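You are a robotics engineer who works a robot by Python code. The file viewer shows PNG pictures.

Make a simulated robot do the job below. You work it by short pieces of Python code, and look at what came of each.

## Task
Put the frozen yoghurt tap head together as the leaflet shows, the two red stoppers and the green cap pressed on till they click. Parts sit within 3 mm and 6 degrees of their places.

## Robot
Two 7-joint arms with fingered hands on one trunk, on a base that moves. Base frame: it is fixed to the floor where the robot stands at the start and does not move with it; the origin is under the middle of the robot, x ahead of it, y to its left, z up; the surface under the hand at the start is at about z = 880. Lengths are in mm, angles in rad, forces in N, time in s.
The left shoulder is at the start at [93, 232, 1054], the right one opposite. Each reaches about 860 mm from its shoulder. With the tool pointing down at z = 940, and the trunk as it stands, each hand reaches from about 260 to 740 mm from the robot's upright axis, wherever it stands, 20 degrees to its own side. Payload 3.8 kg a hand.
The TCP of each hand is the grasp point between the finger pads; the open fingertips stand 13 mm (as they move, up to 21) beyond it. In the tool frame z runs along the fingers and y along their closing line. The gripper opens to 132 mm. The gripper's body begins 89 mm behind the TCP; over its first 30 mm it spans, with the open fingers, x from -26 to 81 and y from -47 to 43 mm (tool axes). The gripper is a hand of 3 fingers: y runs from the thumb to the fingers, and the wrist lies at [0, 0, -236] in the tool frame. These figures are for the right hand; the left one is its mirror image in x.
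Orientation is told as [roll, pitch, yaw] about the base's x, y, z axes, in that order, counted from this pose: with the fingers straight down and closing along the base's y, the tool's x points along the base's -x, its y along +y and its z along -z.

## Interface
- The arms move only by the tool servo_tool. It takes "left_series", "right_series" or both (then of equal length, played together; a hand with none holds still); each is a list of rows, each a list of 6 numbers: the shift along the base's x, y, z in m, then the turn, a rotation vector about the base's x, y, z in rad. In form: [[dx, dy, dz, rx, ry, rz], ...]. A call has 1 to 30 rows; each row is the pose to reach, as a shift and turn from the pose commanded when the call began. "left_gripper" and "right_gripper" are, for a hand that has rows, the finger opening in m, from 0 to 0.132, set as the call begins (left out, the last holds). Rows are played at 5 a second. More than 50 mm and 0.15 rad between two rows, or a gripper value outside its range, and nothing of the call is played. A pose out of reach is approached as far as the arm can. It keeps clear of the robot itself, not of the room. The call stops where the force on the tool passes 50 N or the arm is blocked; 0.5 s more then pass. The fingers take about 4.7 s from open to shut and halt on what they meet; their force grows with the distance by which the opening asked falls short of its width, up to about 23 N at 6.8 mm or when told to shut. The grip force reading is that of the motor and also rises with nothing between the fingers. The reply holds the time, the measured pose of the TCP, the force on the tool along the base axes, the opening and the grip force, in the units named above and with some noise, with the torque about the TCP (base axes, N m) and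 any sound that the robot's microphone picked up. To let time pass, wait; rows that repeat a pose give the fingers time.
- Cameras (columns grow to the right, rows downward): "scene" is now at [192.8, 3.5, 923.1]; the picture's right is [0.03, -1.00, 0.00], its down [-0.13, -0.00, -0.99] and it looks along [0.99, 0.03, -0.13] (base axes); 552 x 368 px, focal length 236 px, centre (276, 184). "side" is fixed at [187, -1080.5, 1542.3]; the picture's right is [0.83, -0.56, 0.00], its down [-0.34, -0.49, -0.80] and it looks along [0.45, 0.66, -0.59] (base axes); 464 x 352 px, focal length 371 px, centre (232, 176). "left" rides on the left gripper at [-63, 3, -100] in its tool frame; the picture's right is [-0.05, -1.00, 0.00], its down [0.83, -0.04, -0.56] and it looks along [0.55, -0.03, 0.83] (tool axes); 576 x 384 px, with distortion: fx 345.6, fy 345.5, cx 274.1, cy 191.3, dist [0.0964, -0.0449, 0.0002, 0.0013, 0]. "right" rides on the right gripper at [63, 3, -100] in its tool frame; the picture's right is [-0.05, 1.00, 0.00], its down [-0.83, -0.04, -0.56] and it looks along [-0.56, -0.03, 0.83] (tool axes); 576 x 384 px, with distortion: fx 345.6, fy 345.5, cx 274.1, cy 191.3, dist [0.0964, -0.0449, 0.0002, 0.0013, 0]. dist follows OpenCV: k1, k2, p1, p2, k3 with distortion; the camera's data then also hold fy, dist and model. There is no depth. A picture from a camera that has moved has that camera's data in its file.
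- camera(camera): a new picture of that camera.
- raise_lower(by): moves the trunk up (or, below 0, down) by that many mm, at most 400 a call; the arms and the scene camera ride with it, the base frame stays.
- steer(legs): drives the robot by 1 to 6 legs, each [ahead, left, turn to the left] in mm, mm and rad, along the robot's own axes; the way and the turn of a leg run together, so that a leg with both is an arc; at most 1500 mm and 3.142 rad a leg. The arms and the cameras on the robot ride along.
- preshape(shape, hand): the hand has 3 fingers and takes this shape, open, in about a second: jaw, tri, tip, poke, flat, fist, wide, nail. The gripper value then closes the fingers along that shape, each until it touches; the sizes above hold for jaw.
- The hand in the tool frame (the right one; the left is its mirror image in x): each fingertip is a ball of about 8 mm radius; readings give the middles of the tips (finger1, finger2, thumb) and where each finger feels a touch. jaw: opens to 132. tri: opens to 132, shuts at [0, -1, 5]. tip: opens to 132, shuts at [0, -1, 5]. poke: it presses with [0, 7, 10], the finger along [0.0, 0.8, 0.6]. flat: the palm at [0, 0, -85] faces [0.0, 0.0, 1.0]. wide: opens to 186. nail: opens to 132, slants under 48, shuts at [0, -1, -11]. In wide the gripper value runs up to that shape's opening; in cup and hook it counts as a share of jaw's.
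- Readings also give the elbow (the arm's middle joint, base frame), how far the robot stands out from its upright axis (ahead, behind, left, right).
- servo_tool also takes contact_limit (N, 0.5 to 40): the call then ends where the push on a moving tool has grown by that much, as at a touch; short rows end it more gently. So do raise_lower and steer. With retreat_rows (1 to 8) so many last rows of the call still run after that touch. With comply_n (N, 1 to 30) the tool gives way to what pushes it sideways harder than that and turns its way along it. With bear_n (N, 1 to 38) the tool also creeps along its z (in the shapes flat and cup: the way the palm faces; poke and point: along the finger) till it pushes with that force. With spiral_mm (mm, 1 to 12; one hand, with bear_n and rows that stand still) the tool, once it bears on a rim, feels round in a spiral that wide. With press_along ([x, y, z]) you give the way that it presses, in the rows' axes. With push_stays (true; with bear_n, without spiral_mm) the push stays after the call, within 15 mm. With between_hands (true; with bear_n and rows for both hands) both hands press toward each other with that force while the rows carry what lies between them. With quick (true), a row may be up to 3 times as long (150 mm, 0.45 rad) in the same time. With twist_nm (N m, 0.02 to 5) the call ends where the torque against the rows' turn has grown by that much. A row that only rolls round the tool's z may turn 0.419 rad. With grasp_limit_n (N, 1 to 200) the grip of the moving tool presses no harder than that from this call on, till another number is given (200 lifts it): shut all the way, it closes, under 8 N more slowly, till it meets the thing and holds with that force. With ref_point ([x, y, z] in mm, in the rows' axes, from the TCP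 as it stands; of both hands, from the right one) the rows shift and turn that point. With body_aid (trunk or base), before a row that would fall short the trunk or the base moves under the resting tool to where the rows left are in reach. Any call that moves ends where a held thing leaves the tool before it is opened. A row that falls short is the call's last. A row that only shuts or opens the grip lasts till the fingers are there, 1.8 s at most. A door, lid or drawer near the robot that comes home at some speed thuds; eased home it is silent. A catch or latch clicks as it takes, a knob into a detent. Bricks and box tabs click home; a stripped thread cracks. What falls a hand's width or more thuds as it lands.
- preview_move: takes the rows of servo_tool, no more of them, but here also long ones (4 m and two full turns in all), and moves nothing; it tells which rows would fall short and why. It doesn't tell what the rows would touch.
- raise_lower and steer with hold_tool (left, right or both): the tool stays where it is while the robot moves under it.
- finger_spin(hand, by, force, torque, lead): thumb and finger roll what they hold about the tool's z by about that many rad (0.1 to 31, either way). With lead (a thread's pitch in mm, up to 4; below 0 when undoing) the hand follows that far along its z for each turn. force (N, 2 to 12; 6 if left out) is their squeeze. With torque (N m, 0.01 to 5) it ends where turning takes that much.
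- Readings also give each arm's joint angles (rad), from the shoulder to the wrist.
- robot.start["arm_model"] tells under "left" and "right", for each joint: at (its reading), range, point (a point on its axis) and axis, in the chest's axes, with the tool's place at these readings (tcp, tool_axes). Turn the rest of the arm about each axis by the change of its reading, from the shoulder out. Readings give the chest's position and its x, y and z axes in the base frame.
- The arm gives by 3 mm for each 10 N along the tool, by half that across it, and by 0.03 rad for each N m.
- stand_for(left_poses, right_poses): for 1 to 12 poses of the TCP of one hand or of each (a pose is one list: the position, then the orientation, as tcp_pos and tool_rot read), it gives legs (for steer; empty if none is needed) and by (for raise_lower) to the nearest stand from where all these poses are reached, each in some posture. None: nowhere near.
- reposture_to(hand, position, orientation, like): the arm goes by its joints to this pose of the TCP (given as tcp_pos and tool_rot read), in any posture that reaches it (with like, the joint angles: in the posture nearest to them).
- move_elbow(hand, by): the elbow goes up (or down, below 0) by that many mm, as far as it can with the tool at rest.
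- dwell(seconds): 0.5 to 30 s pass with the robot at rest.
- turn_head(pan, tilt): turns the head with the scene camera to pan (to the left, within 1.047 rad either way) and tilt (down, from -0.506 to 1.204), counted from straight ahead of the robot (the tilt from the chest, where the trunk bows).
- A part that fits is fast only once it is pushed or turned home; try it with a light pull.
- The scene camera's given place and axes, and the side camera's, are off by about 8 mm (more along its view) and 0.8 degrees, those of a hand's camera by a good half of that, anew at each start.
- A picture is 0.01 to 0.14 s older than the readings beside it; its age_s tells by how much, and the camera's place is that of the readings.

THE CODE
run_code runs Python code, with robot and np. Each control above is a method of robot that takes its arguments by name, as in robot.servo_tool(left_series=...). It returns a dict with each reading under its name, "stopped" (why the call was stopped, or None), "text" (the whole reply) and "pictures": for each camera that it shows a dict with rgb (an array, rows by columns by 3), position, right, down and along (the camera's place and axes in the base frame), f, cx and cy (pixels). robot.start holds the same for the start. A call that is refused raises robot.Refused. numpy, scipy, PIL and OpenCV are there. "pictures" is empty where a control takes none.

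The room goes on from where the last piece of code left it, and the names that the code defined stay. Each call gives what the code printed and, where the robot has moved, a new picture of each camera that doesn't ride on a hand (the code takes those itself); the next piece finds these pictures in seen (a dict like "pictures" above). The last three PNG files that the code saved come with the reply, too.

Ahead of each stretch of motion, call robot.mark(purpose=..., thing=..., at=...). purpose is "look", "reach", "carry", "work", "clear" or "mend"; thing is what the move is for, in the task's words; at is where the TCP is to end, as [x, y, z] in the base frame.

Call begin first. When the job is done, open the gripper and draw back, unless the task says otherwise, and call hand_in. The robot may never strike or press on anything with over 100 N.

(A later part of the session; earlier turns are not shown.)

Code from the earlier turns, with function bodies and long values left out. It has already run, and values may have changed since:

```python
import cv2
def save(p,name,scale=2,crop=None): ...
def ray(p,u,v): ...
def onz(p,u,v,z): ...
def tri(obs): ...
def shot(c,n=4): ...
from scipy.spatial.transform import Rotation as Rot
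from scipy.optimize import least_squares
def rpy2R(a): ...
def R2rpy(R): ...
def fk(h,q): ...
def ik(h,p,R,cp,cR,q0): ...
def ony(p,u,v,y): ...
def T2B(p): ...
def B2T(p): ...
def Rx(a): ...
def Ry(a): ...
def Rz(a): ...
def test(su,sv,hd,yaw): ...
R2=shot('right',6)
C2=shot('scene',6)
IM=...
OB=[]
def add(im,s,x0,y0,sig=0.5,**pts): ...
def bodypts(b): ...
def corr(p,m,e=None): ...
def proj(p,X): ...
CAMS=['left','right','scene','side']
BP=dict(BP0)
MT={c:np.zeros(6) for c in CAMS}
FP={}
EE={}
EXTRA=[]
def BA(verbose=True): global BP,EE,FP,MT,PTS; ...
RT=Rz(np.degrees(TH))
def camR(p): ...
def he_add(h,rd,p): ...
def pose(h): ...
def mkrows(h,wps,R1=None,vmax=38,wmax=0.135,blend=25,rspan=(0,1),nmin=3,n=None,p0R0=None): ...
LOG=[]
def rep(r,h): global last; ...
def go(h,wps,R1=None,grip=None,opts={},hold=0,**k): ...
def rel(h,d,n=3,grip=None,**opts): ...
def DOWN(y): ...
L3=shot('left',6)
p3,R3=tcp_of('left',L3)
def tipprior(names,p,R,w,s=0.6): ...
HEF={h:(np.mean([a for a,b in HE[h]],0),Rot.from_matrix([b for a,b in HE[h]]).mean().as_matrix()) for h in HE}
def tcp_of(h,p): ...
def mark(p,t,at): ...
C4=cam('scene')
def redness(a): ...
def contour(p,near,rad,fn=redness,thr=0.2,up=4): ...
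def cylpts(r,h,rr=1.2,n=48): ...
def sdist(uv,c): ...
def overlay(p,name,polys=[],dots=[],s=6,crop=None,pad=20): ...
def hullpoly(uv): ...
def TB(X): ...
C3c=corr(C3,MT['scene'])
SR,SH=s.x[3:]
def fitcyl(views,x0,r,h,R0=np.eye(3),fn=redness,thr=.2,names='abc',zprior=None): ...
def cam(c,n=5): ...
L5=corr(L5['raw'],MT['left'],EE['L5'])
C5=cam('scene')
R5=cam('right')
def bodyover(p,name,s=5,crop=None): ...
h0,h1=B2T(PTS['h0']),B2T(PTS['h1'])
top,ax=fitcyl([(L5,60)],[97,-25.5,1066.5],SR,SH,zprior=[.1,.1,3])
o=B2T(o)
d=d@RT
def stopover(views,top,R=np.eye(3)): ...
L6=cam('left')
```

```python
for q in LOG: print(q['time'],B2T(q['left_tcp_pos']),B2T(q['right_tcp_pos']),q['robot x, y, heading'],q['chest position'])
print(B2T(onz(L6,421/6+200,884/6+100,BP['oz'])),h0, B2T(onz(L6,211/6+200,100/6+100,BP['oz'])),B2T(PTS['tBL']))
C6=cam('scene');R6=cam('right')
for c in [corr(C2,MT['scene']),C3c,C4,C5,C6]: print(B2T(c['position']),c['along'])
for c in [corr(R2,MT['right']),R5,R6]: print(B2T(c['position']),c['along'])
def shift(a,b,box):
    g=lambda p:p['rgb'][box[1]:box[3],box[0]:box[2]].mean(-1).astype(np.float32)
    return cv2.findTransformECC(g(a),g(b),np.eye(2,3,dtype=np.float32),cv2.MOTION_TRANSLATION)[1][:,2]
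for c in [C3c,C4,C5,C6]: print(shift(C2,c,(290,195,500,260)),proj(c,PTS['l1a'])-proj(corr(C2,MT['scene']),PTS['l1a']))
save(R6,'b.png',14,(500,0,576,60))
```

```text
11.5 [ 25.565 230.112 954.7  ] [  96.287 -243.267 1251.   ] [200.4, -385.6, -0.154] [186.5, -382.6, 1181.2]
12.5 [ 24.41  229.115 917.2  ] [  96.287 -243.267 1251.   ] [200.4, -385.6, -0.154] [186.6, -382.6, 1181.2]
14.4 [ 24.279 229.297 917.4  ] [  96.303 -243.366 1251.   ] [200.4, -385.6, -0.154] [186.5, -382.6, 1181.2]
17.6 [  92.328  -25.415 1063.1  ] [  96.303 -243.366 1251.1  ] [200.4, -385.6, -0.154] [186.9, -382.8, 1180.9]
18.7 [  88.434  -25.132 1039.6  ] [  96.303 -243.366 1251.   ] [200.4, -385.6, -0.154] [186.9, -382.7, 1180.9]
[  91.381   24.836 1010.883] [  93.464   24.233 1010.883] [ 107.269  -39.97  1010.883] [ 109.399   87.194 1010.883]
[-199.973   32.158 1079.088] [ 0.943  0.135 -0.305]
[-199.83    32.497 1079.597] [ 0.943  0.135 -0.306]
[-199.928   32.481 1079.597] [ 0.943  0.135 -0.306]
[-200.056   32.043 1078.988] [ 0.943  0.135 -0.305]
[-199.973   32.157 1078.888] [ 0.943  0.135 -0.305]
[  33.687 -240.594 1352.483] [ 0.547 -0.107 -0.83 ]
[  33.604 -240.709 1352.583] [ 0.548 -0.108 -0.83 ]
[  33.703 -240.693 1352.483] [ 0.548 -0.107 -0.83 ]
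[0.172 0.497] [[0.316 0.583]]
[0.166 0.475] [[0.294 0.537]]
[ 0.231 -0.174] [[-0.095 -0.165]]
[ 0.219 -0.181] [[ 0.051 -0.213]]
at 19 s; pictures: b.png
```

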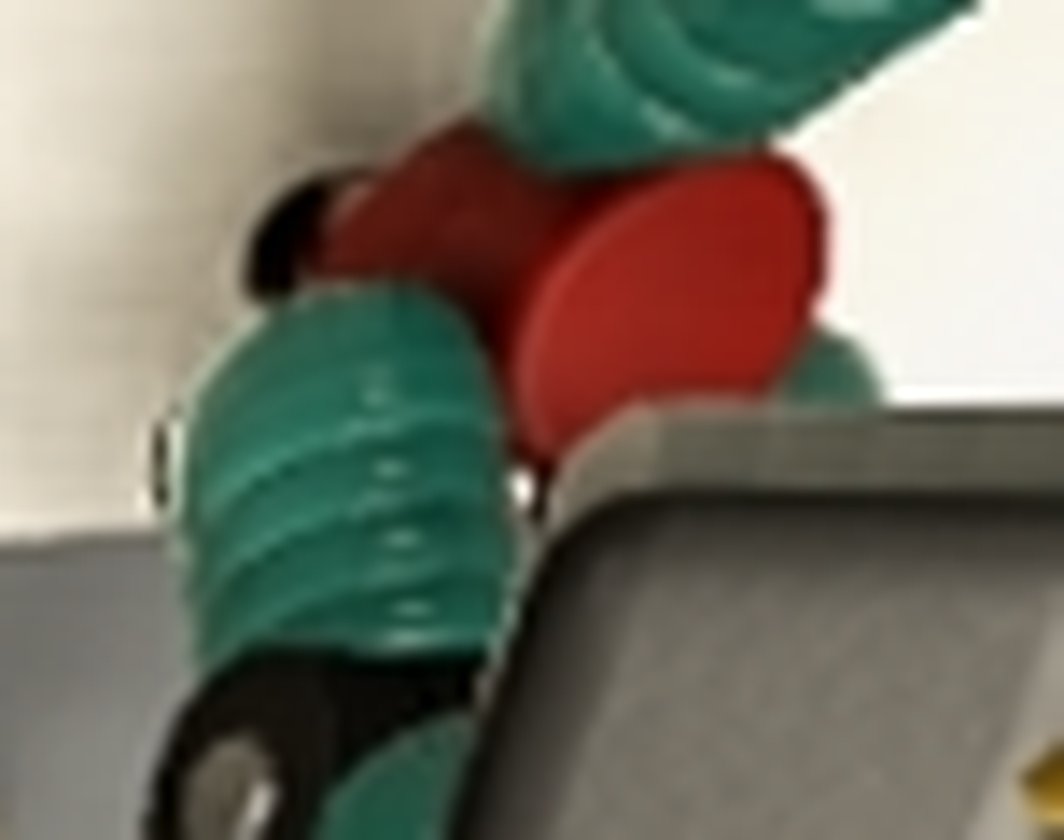

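```python
def rep(r,h):
    global last;last=r;LOG.append(r)
    print('t',r['time'],h,'T',B2T(r[h+'_tcp_pos']).round(2),'rpy',np.degrees(R2rpy(RT.T@rpy2R(r[h+'_tool_rot']))).round(2),'F',(np.array(r[h+'_contact_force'])@RT).round(1),'M',(np.array(r[h+'_moment'])@RT).round(2),'w',r[h+'_grip_width'],'gf',r[h+'_grip_force'],'stop',r['stopped'])
    print('   tips',r[h+'_fingertips'],'q',r[h+'_joint angles'])
    known=set(robot.start)
    ex=[l for l in r['text'].split('\n') if l.split(':')[0] not in known and 'allow a turn' not in l]
    if ex: print('   ',ex)
    return r
mark("work","red stopper",[89.4,-25.6,1025])
rows=[list(RT@np.array(d)/1000)+[0,0,0] for d in [(.4,-.2,-1),(.4,-.2,-3),(.4,-.2,-5),(.4,-.2,-7),(.4,-.2,-9),(.4,-.2,-11),(.4,-.2,-13),(.4,-.2,-15)]]
rep(robot.servo_tool(left_series=rows,contact_limit=6),'left')
save(cam('left'),'a.png',6,(200,100,380,260));save(cam('right'),'b.png',14,(500,0,576,60))
```

```text
t 20.8 left T [  88.73  -25.08 1026.1 ] rpy [  4.01  -0.17 -90.13] F [-0.7 -1.   1.9] M [0.04 0.03 0.01] w 8.1 gf 22.5 stop None
   tips [[-12.4, 9.7, 3.6], [11.9, 11.9, 5.5], [0.2, -10.2, 2.8]] q [1.873, 0.504, -1.395, 1.333, 1.731, -1.508, 1.206]
    ['left_touch: [[-7.9, 7.3, 4.4], [9.1, 9.1, 6.0], [0.6, -5.8, 3.5]]', 'heard: snap']
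at 21 s; pictures: scene, side, a.png, b.png
```

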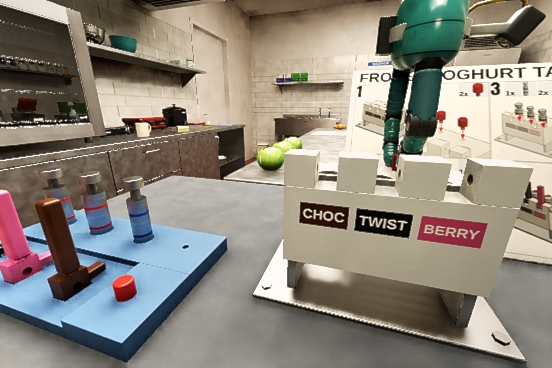

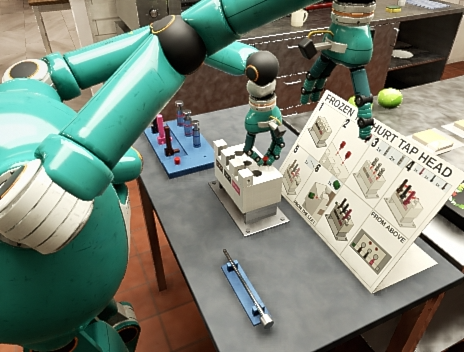

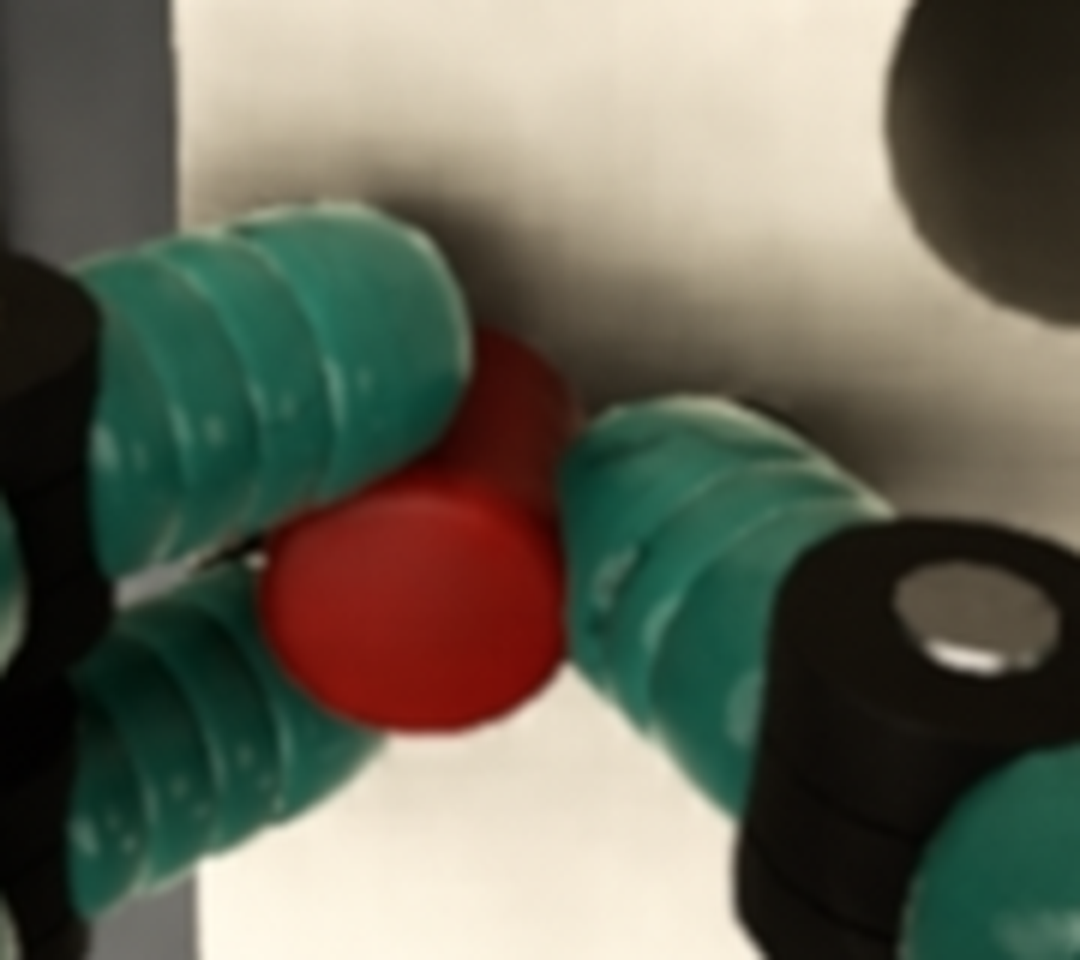

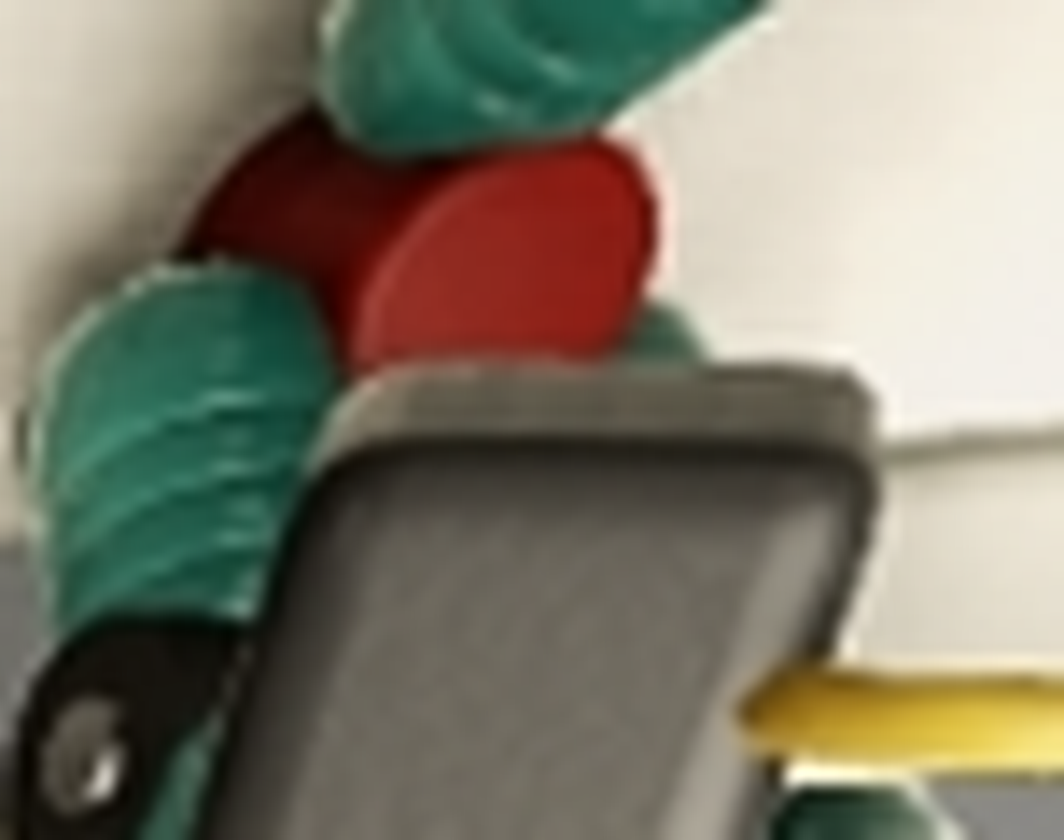

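```python
def seq(h,ds,grip=None,**opts):
    a={h+'_series':[list(RT@np.array(d,float)/1000)+[0,0,0] for d in ds],**opts}
    if grip is not None: a[h+'_gripper']=grip/1000
    return rep(robot.servo_tool(**a),h)
seq('left',[(0,0,-1),(0,0,-2),(0,0,0),(0,0,2),(0,0,2)])
```

```text
t 21.8 left T [  88.83  -25.07 1026.1 ] rpy [  3.78  -0.23 -90.07] F [-0.1 -2.3  0. ] M [ 0.03 -0.01  0.03] w 8.1 gf 22.7 stop None
   tips [[-12.4, 9.7, 3.6], [11.9, 11.9, 5.5], [0.2, -10.2, 2.8]] q [1.871, 0.504, -1.393, 1.333, 1.731, -1.51, 1.204]
    ['left_touch: [[-7.6, 7.2, 3.5], [8.4, 9.5, 4.7], [1.1, -4.4, 4.0]]']
at 22 s; pictures: scene, side
```

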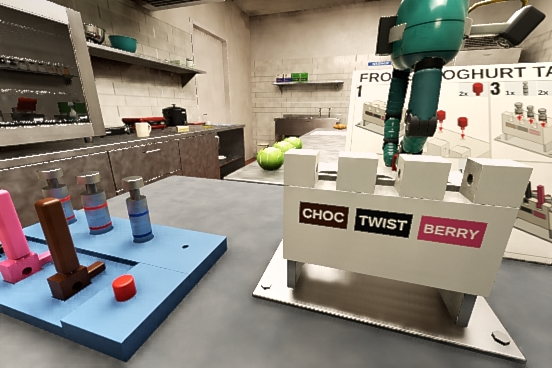

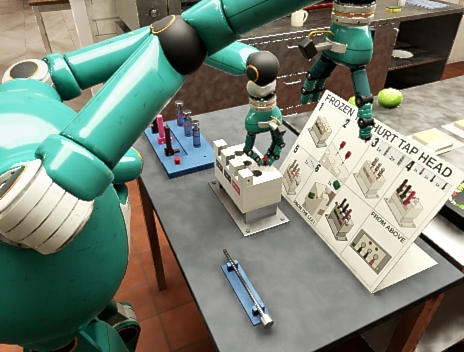

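```python
seq('left',[(0,0,1.8),(0,0,1.8),(0,0,1.8)])
```

```text
t 22.5 left T [  88.73  -25.08 1026.4 ] rpy [  3.78  -0.23 -90.07] F [ 2.  -3.2 -3.2] M [-0.01  0.03  0.  ] w 8.1 gf 23.2 stop None
   tips [[-12.4, 9.7, 3.6], [11.9, 11.9, 5.5], [0.2, -10.2, 2.8]] q [1.873, 0.504, -1.393, 1.335, 1.731, -1.51, 1.206]
    ['left_mean force: [0.16, -3.02, -3.22]', 'left_touch: [[-6.4, 7.2, 4.1], [8.8, 8.7, 4.4], [1.7, -4.7, 3.8]]', 'right_mean force: [0.02, -0.21, 0.26]']
at 23 s; pictures: scene, side
```

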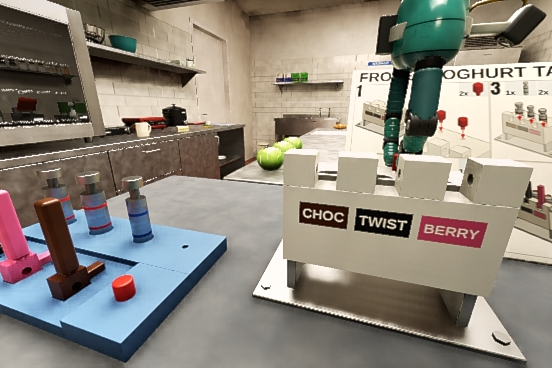

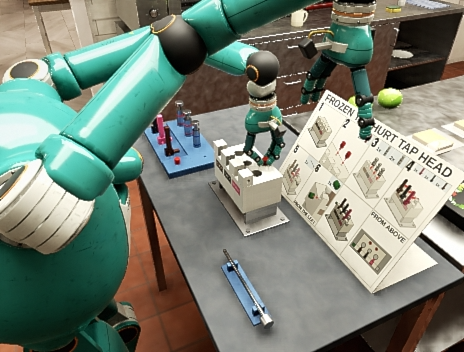

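```python
CMD={'left':[np.array([89.35,-25.5,1027.85]),rpy2R(np.radians([3.9,-0.23,-90.07]))],
     'right':[B2T(last['right_tcp_pos']),RT.T@rpy2R(last['right_tool_rot'])]}
def pose(h): return CMD[h][0].copy(),CMD[h][1].copy()
def fixcam(raw,h,p):
    q=dict(raw);R=camR(raw)@HEF[h][1].T;q['position']=T2B(p)+R@HEF[h][0];return q
def play(h,rows,grip=None,**opts):
    a={h+'_series':rows,**opts}
    if grip is not None: a[h+'_gripper']=grip/1000
    r=robot.servo_tool(**a);upd(h,rows,r,opts);rep(r,h);print('   cmd',CMD[h][0].round(2));return r
def upd(h,rows,r,opts={}):
    if r['stopped'] or any(k in opts for k in('bear_n','comply_n')):
        CMD[h]=[B2T(r[h+'_tcp_pos']),RT.T@rpy2R(r[h+'_tool_rot'])]
    else:
        e=np.array(rows[-1]);CMD[h]=[CMD[h][0]+1000*e[:3]@RT,Rot.from_rotvec(e[3:]@RT).as_matrix()@CMD[h][1]]
def go(h,wps,R1=None,grip=None,opts={},hold=0,**k):
    rows=mkrows(h,wps,R1,**k);rows+=[rows[-1]]*hold;return play(h,rows,grip,**opts)
def seq(h,ds,grip=None,**opts): return play(h,[list(RT@np.array(d,float)/1000)+[0,0,0] for d in ds],grip,**opts)
def grip(h,w,**opts): return seq(h,[(0,0,0)],w,**opts)
def cam(c,n=5):
    raw=shot(c,n)
    if c in CMD: raw=fixcam(raw,c,CMD[c][0])
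    q=corr(raw,MT[c]);q['raw']=raw;return q
IM['L3']=(fixcam(L3,'left',[25.08,230.3,954.93]),'left');IM['L5']=(fixcam(L5['raw'],'left',[92.17,-25.0,1062.5]) if 'raw' in L5 else fixcam(IM['L5'][0],'left',[92.17,-25.0,1062.5]),'left')
p3=T2B([25.08,230.3,954.93]);EXTRA[0]=tipprior(['f1_3','f2_3','th_3'],p3,R3,34.2)
BA(False);print({k:EE[k].round(1) for k in EE},MT)
for n in ['h0','h1','b0','b1','b2','tFL','stA','stB','pB','pR1']: print(n,B2T(PTS[n]))
def imc(i): return corr(IM[i][0],MT[IM[i][1]],EE.get(i))
L3c,C3c=imc('L3'),imc('C3')
for n,a,b in [('thumb distal',(985,493),(815,456)),('thumb mid',(1318,706),(735,357)),('f distal',(325,365),(1045,370)),('f mid',(35,552),(1057,246))]:
    X,e=tri([(L3c,a[0]/2.4,a[1]/2.4),(C3c,b[0]/5,b[1]/5+120)]);print(n,R3.T@(X-p3),e)
for n in ['stB','stA']:
    cs=[(p,contour(p,FP[n]-[0,0,8],rad)[0]) for p,rad in((L3c,50),(C3c,22))]
    f=lambda x:np.concatenate([sdist(proj(p,TB(cylpts(x[3],x[4])+x[:3])),c) for p,c in cs])
    s=least_squares(f,np.r_[B2T(FP[n]),8.5,17],loss='soft_l1',f_scale=.5);print(n,s.x,s.fun.std())
sA=s.x[:3]
mark("clear","red stopper",[89.35,-25.5,1060])
grip('left',28)
tg=[sA[0]-3,sA[1],918.3]
mark("reach","red stopper",tg)
go('left',[[89.35,-25.5,1075],[tg[0],tg[1],1075],tg],DOWN(-90),blend=[35,80],rspan=(.1,.7))
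L7=cam('left');save(L7,'a.png',2.4)
```

```text
{'L2': array([ 0.2,  0. ,  0.3,  0. , -0.1,  0.4]), 'C2': array([-0. , -0.1, -0. ,  0.3,  0.2,  0.2]), 'R1': array([-0.1, -1.6,  0.9,  2. ,  0.1,  0.4]), 'R0': array([ 0.1,  1.2, -0.8, -1.6,  0.1, -0.2]), 'R2': array([-0. ,  0.1, -0.1, -0.2, -0. , -0.1]), 'C1': array([ 0.1,  0.1, -0.2, -0.2,  0.3, -0. ]), 'C0': array([-0.2,  0.1,  0.2, -0.1, -0.7, -0.2]), 'L0': array([ 0.1, -0.1, -0. ,  0.1,  0.2,  0.1]), 'L1': array([-0.1,  0.2,  0.1, -0.4, -0.2, -0. ]), 'S0': array([ 0. ,  0. , -0. ,  0. , -0. ,  0.1]), 'L3': array([-0.1,  0.2,  0.1, -0.1, -0.1, -0.1]), 'C3': array([ 0.1, -0. ,  0. , -0. ,  0.1,  0.1]), 'L5': array([-0.2, -0.5, -0.4,  0.2, -0. , -0.4])} {'left': array([ -1.217,  -5.366,   3.705,  -5.11 , -11.912,  -1.181]), 'right': array([-0.474,  0.351, -0.405, -1.225,  8.671,  3.76 ]), 'scene': array([-1.336,  3.562, -1.129, -8.897,  2.624,  0.566]), 'side': array([ 0.683,  1.295, -1.501,  3.424, -2.534,  5.706])}
h0 [  93.206   24.268 1010.497]
h1 [  93.148  -25.828 1010.497]
b0 [  56.163   49.306 1010.497]
b1 [  56.105   -0.737 1010.497]
b2 [  56.047  -50.78  1010.497]
tFL [   1.191   87.262 1010.497]
stA [-63.31  229.236 918.815]
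stB [ 26.488 228.841 919.26 ]
pB [ 27.137 299.368 990.415]
pR1 [ 26.842 379.778 990.314]
thumb distal [ -9.071 -34.569 -16.245] [array([0.4, 1.2]), array([0.3, 0.2])]
thumb mid [-10.029 -51.901 -45.434] [array([0.3, 0.7]), array([0.1, 0.1])]
f distal [-19.13   40.18  -11.401] [array([0.6, 1. ]), array([0.2, 0. ])]
f mid [-19.674  50.387 -44.269] [array([0.9, 1.4]), array([0.2, 0.1])]
stB [ 26.528 229.3   920.31    8.625  17.226] 0.46303455734134025
stA [-63.601 229.389 920.546   8.434  18.246] 0.3825478437311355
t 24.1 left T [  88.8   -24.87 1026.4 ] rpy [  3.9   -0.17 -89.9 ] F [ 0.5  0.3 -0.4] M [0.01 0.02 0.  ] w 29.0 gf 0.1 stop None
   tips [[-11.9, 22.9, 4.5], [11.5, 23.1, 5.2], [-0.5, -21.8, 4.0]] q [1.871, 0.504, -1.393, 1.333, 1.731, -1.51, 1.206]
    ['left_mean force: [0.04, -0.43, -0.09]', 'left_touch: [-, -, [1.4, -24.9, 13.4]]', 'right_mean force: [-0.07, -0.26, -0.41]']
   cmd [  89.35  -25.5  1027.85]
t 28.0 left T [-66.7 228.8 918.8] rpy [  0.23   0.34 -90.3 ] F [ 0.1 -0.6 -0.2] M [ 0.   -0.01  0.  ] w 29.7 gf 0.0 stop None
   tips [[-12.3, 21.8, 5.0], [11.2, 21.6, 4.7], [0.4, -23.8, 3.8]] q [1.468, 1.333, -1.415, 2.286, 1.525, -1.332, 1.265]
   cmd [-66.6  229.39 918.3 ]
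at 28 s; pictures: scene, side, a.png
```

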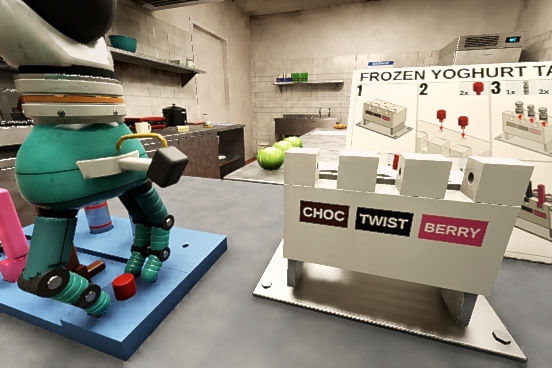

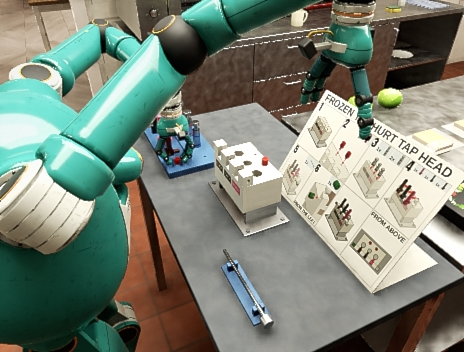

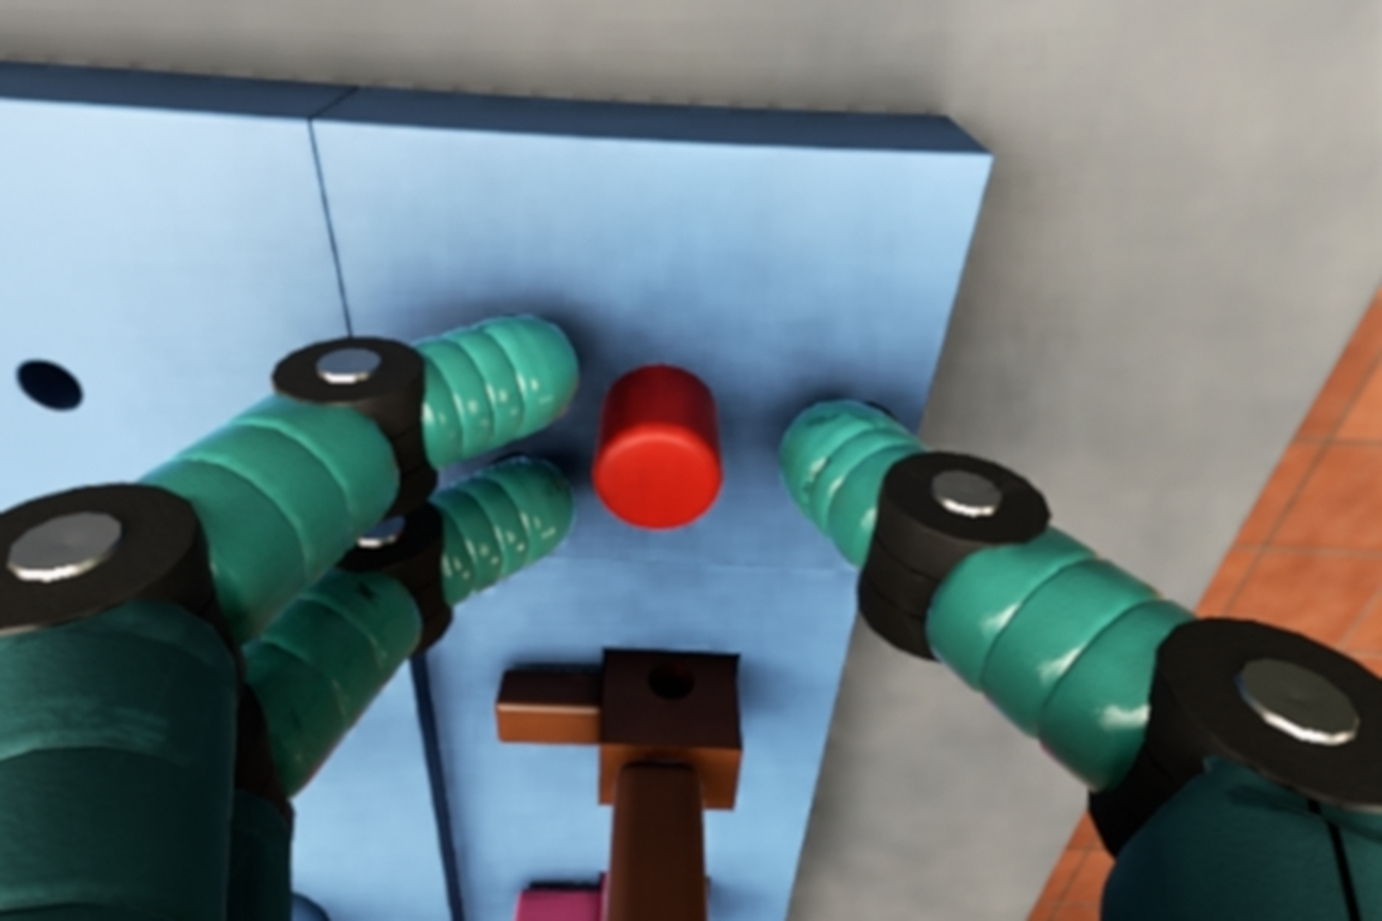

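```python
IM['L7']=(L7['raw'],'left')
add('L7',2.4,0,0,trFR=(993,154),trFRb=(947,117),holeB=(49.5,385))
C7=cam('scene');IM['C7']=(C7['raw'],'scene')
top,ax=fitcyl([(L7,60)],sA,8.6,18,zprior=[.1,.1,3],names='c');print(top,ax)
print(B2T(onz(L7,993/2.4,154/2.4,902)),B2T(FP['trFR']),B2T(onz(L7,49.5/2.4,385/2.4,902)))
save(L7,'a.png',9,(195,255,325,384));save(C2,'b.png',12,(30,240,120,310))
```

```text
[-64.018 228.68  922.174] [ 0.002 -0.062  0.998]
[-104.022  190.722  902.   ] [-103.197  189.994  901.91 ] [ 26.383 230.615 902.   ]
at 28 s; pictures: c.png, a.png, b.png
```

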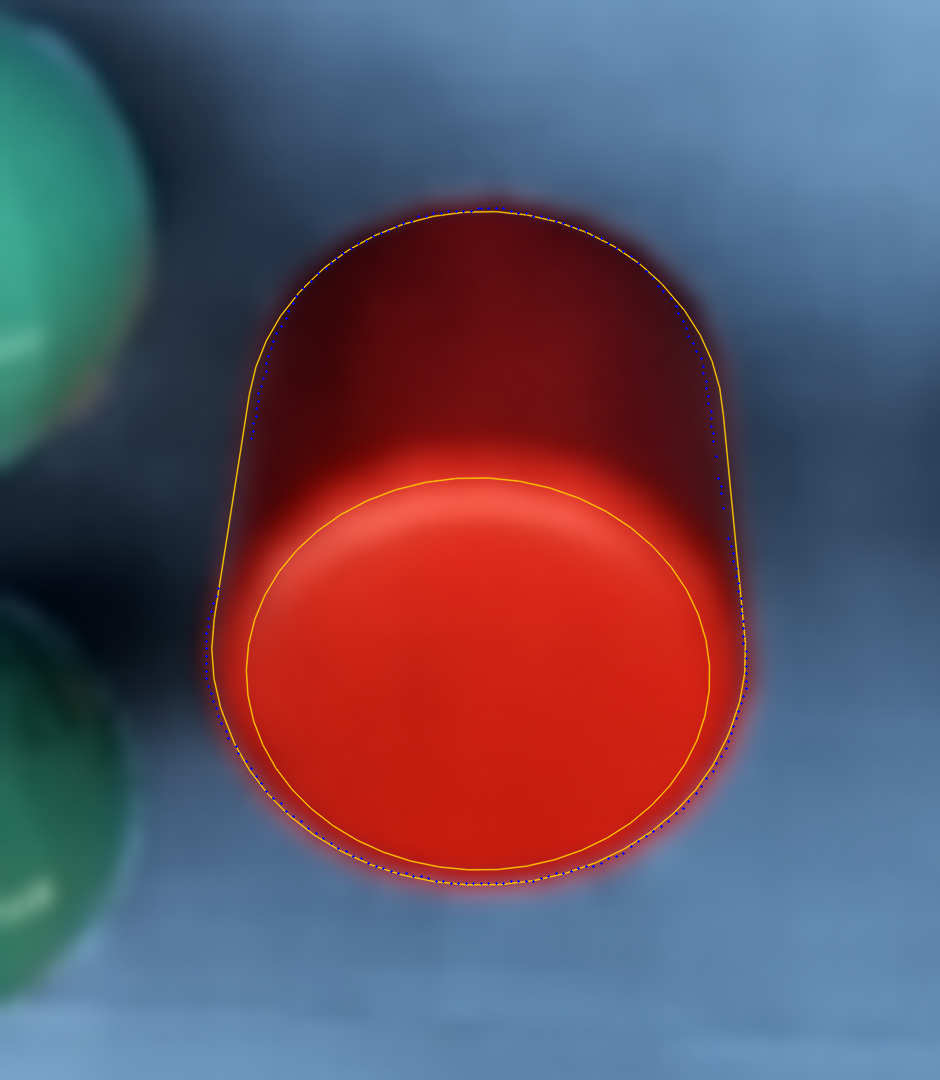

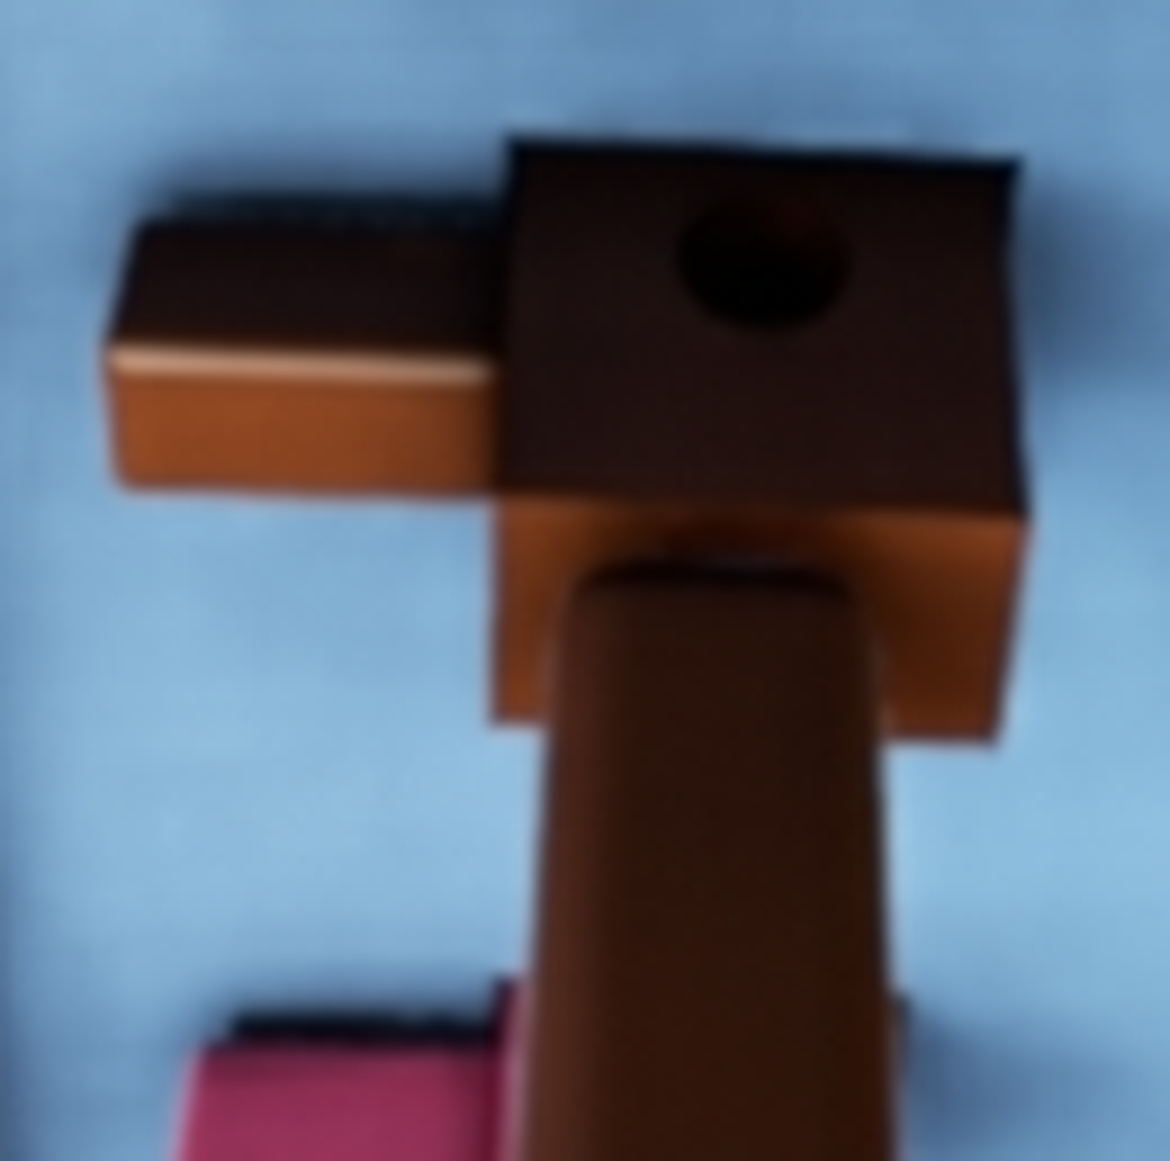

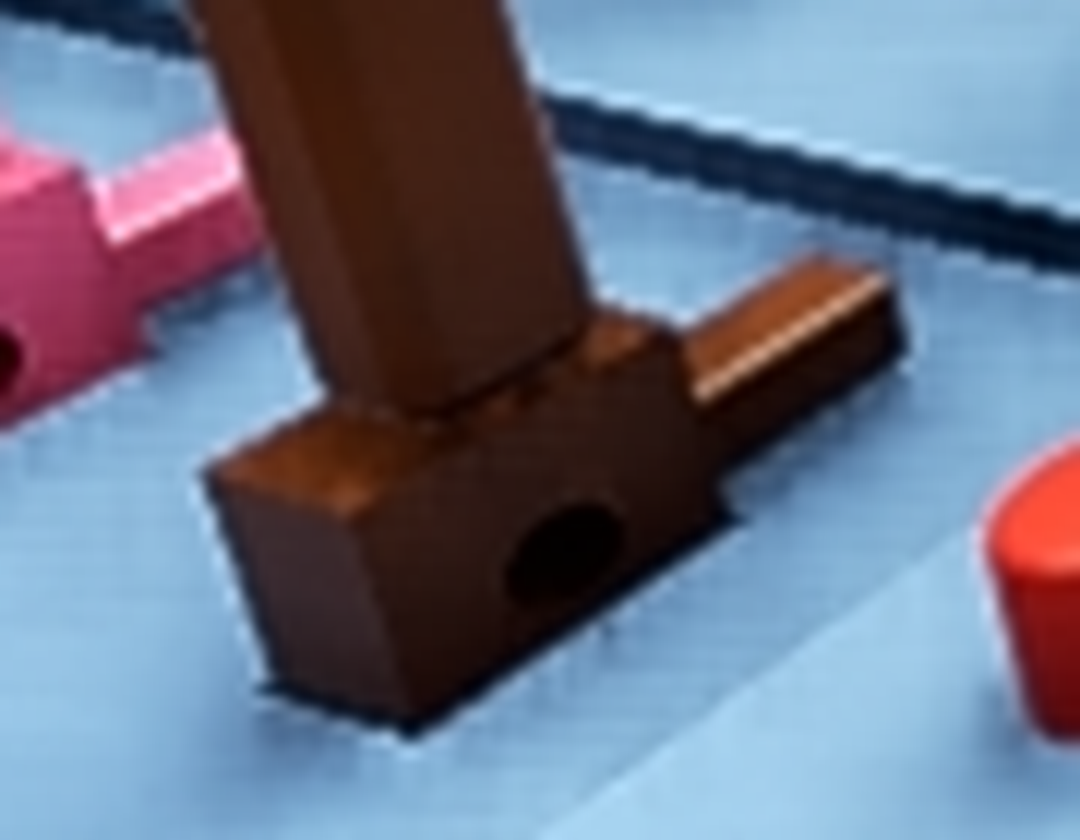

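```python
add('L7',9,195,255,kFR=(1031,514),kBR=(494,498),kFL=(1001,745),kH=(765,258),kT=(104,352),kTL=(118,490),kTb=(138,222),pkFR=(1024,157),pkBR=(505,134))
add('C2',12,30,240,kFR=(355,517),kBR=(673,327),kFL=(202,472),kH=(563,553),kT=(888,271),kTL=(815,251),kTb=(911,345),pkFR=(410,742),pkBR=(745,517))
add('R1',5,250,35,kFR=(513,222),kFL=(588,227),kT=(479,391),kTL=(522,395),pkFR=(495,193),pkBR=(471,301))
import inspect
ESIG={}
src_ok=True
def BA(verbose=False):
    global BP,MT,FP,EE,PTS
    bk=list(BP);bn=bodypts(BP)
    fn=sorted({o[1] for o in OB if o[1] not in bn});fn=[n for n in fn if sum(o[1]==n for o in OB)>1]
    for n in fn:
        if n not in FP: FP[n]=tri([(IM[o[0]][0],o[2],o[3]) for o in OB if o[1]==n])[0]
    by={i:[o for o in OB if o[0]==i and (o[1] in bn or o[1] in fn)] for i in IM};ims=[i for i in IM if by[i]]
    x0=np.r_[[BP[k] for k in bk],np.concatenate([MT[c] for c in CAMS]),np.concatenate([FP[n] for n in fn]),np.concatenate([EE.get(i,np.zeros(6)) for i in ims])]
    def un(x):
        k=len(bk);b=dict(zip(bk,x[:k]));m=dict(zip(CAMS,x[k:k+24].reshape(4,6)));k+=24
        f=dict(zip(fn,x[k:k+3*len(fn)].reshape(-1,3)));k+=3*len(fn)
        return b,m,f,dict(zip(ims,x[k:].reshape(-1,6)))
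    def res(x,show=False):
        b,m,f,e=un(x);pts={**bodypts(b),**f};out=[]
        for i in ims:
            sg=ESIG.get(i,.8 if i[0] in 'LR' else .4);out.append(e[i]/np.array([sg,sg,sg,1.2,1.2,1.2]))
            p=corr(IM[i][0],m[IM[i][1]],e[i]);a=np.array([o[2:] for o in by[i]])
            d=proj(p,[pts[o[1]] for o in by[i]])-a[:,:2];out.append((d/a[:,2:]).ravel())
            if show: print(i,'rms %.2f'%np.sqrt((d**2).mean()),((camR(p)@e[i][:3])@RT).round(1),e[i][3:].round(1),[(o[1],dd.round(1).tolist()) for o,dd in zip(by[i],d) if np.abs(dd).max()>1.2])
        for c in CAMS: out.append(m[c]/(np.array([3,3,4,6,6,6]) if c in('left','right') else np.array([6,6,10,10,10,10])))
        for fx in EXTRA: out.append(np.atleast_1d(fx(b,m,pts)))
        return np.concatenate(out)
    s=least_squares(res,x0,loss='soft_l1',f_scale=2,x_scale='jac',max_nfev=15)
    BP,MT,f,EE=un(s.x);FP.update(f);PTS={**bodypts(BP),**FP}
    if verbose: res(s.x,True)
BA(True)
for n in ['kFR','kBR','kFL','kH','kT','kTL','kTb','pkFR','pkBR','lvBr','stA','trFR','h0']: print(n,B2T(PTS[n]).round(1))
```

```text
L2 rms 0.40 [-0.3 -0.5 -0.3] [-0.1 -0.   0.1] [('trM', [-1.2, 0.2])]
C2 rms 0.30 [-0.   0.   0.1] [0.4 0.2 0.3] []
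R1 rms 0.29 [-0.8 -0.1 -2. ] [1.6 0.2 0.4] []
R0 rms 0.46 [0.6 0.2 1.6] [-1.3  0.1 -0.1] []
R2 rms 0.29 [ 0.  -0.1  0.2] [-0.2 -0.1 -0.2] []
C1 rms 0.38 [-0.1 -0.1 -0.1] [-0.3  0.4  0. ] []
C0 rms 0.39 [ 0.1  0.1 -0.1] [-0.2 -0.9 -0.3] []
L0 rms 0.25 [ 0.1 -0.2 -0. ] [0.1 0.1 0.1] []
L1 rms 0.40 [-0.5  0.1  0.1] [-0.5 -0.2 -0. ] []
S0 rms 0.20 [-0. -0. -0.] [ 0.  -0.   0.1] []
L3 rms 0.47 [ 0.1  0.4 -0. ] [-0.1 -0.1 -0.3] []
C3 rms 0.29 [ 0.1 -0.1  0. ] [ 0.   0.2 -0. ] []
L5 rms 0.48 [ 0.1 -0.7  0.1] [ 0.1  0.1 -0.6] []
L7 rms 0.14 [ 0.4 -0.5 -0.1] [ 0.2 -0.3 -6.8] []
kFR [-81.6 289.8 916.9]
kBR [-56.  291.2 916.4]
kFL [-81.9 308.  916.9]
kH [-68.9 290.1 902.2]
kT [-35.4 294.2 906.6]
kTL [-35.2 305.7 906.2]
kTb [-35.5 294.5 897.8]
pkFR [-82.8 289.5 895. ]
pkBR [-54.9 289.8 894.9]
lvBr [-66.5 299.2 994.8]
stA [-63.3 229.2 918.8]
trFR [-103.3  189.9  901.9]
h0 [  93.1   24.2 1010.5]
at 28 s; pictures: none, as the robot has not moved
```

```python
print(np.degrees(R2rpy(RT.T@tcp_of('left',L7['raw'])[1])))
def fixcam(raw,h,p,R=None):
    q=dict(raw);R=camR(raw)@HEF[h][1].T if R is None else RT@R
    q['position']=T2B(p)+R@HEF[h][0];q['right'],q['down'],q['along']=(R@HEF[h][1]).T;return q
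def cam(c,n=5):
    raw=shot(c,n);giv=raw
    if c in CMD: raw=fixcam(raw,c,*CMD[c])
    q=corr(raw,MT[c]);q['raw']=raw;q['given']=giv;return q
grip('left',0,grasp_limit_n=15)
L8=cam('left')
top,ax=fitcyl([(L8,60)],sA+[0,0,1],8.6,18.5,zprior=[.1,.1,3]);print(top,ax)
```

```text
[  0.293   0.374 -90.211]
t 29.8 left T [-66.72 228.89 918.8 ] rpy [  0.23   0.34 -90.3 ] F [-0.6 -0.8  0.1] M [0.   0.04 0.02] w 9.5 gf 11.8 stop None
   tips [[-11.6, 11.5, 4.0], [11.7, 11.2, 4.9], [-0.2, -12.6, 3.7]] q [1.468, 1.333, -1.417, 2.286, 1.524, -1.332, 1.267]
    ['left_mean force: [0.05, 0.03, -0.06]', 'left_touch: [[-6.3, 7.4, 4.3], [6.8, 8.3, 5.6], [-0.5, -5.2, 4.4]]', 'right_mean force: [-0.16, -0.25, -0.2]']
   cmd [-66.6  229.39 918.3 ]
[-63.705 230.256 920.405] [0.047 0.043 0.998]
at 30 s; pictures: scene, side, a.png
```

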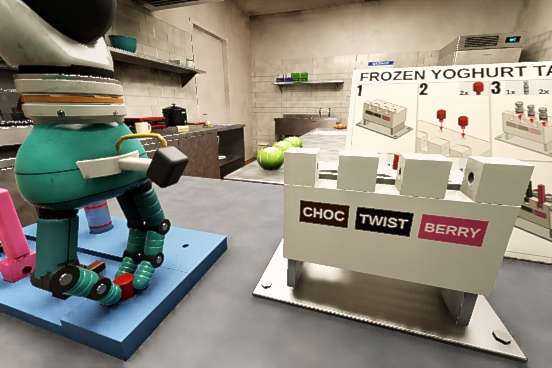

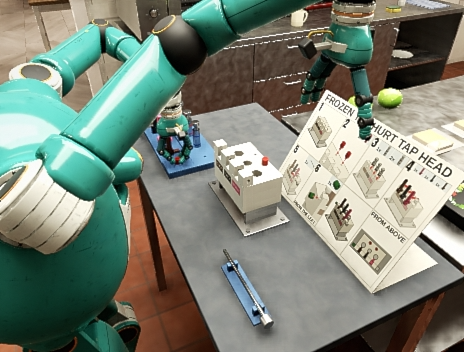

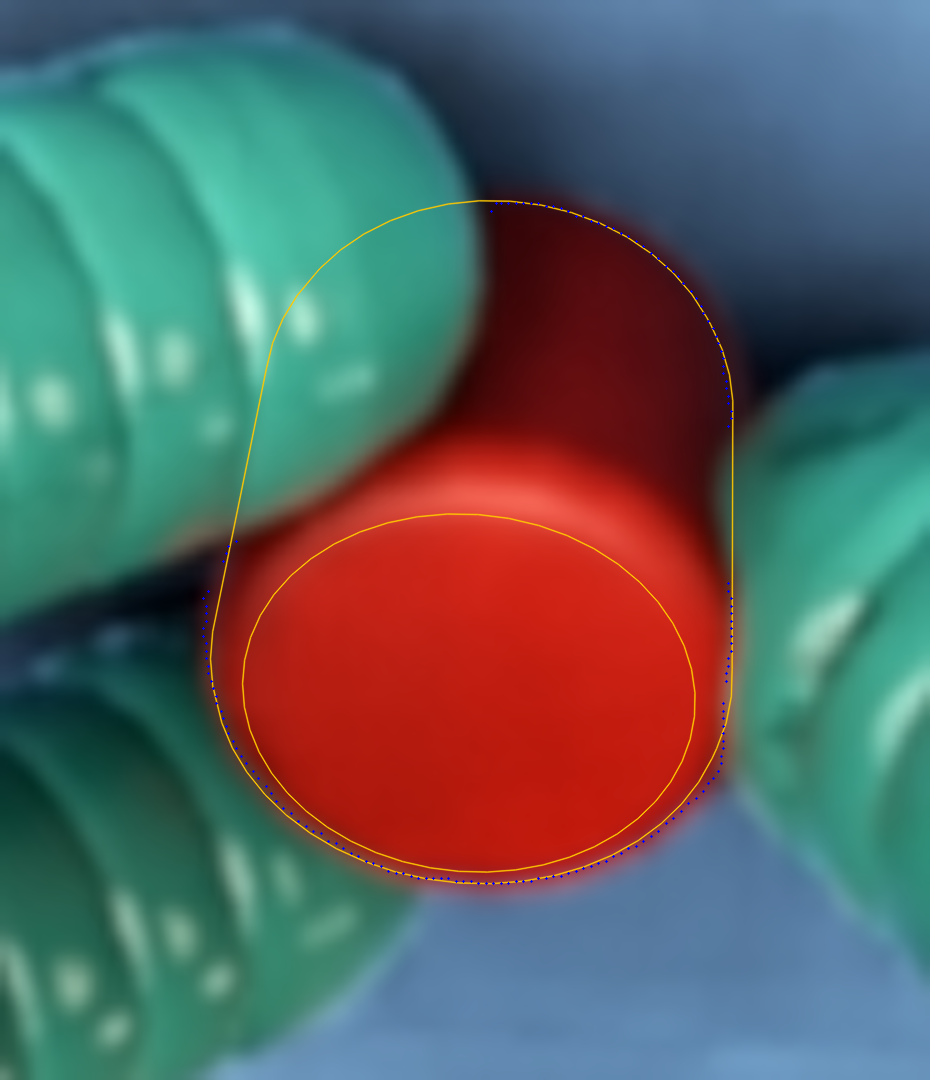

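```python
h0=B2T(PTS['h0'])
mark("carry","red stopper",[h0[0]-2.8,h0[1],1027])
go('left',[[-66.6,229.39,1085],[h0[0]-2.8,h0[1]-0.2,1085],[h0[0]-2.8,h0[1]-0.2,1060]],Ry(-2.3)@DOWN(-90),blend=[80,40],rspan=(.2,.9))
L9=cam('left');C9=cam('scene')
top,ax=fitcyl([(L9,60)],[93.1,24.3,1062.3],8.6,18.5,zprior=[.1,.1,3],names='c');print(top,ax,top-30*ax)
stopover([L9,C9],np.array([93.1,24.2,1062.3]));save(L9,'c.png',2.4)
```

```text
t 33.1 left T [  90.03   23.34 1058.5 ] rpy [  2.23   0.17 -90.13] F [-0.1 -0.4 -0.7] M [-0.    0.01  0.02] w 9.3 gf 15.6 stop None
   tips [[-11.6, 11.5, 4.0], [11.7, 11.2, 4.9], [0.0, -11.3, 3.4]] q [1.874, 0.632, -1.344, 1.388, 1.775, -1.593, 1.145]
    ['left_touch: [[-6.4, 8.3, 4.6], [6.8, 8.5, 5.2], [0.0, -6.6, 4.1]]']
   cmd [  90.34   23.97 1060.  ]
[  93.281   26.928 1060.563] [-0.009  0.152  0.988] [  93.551   22.37  1030.913]
at 33 s; pictures: scene, side, a.png, b.png, c.png
```

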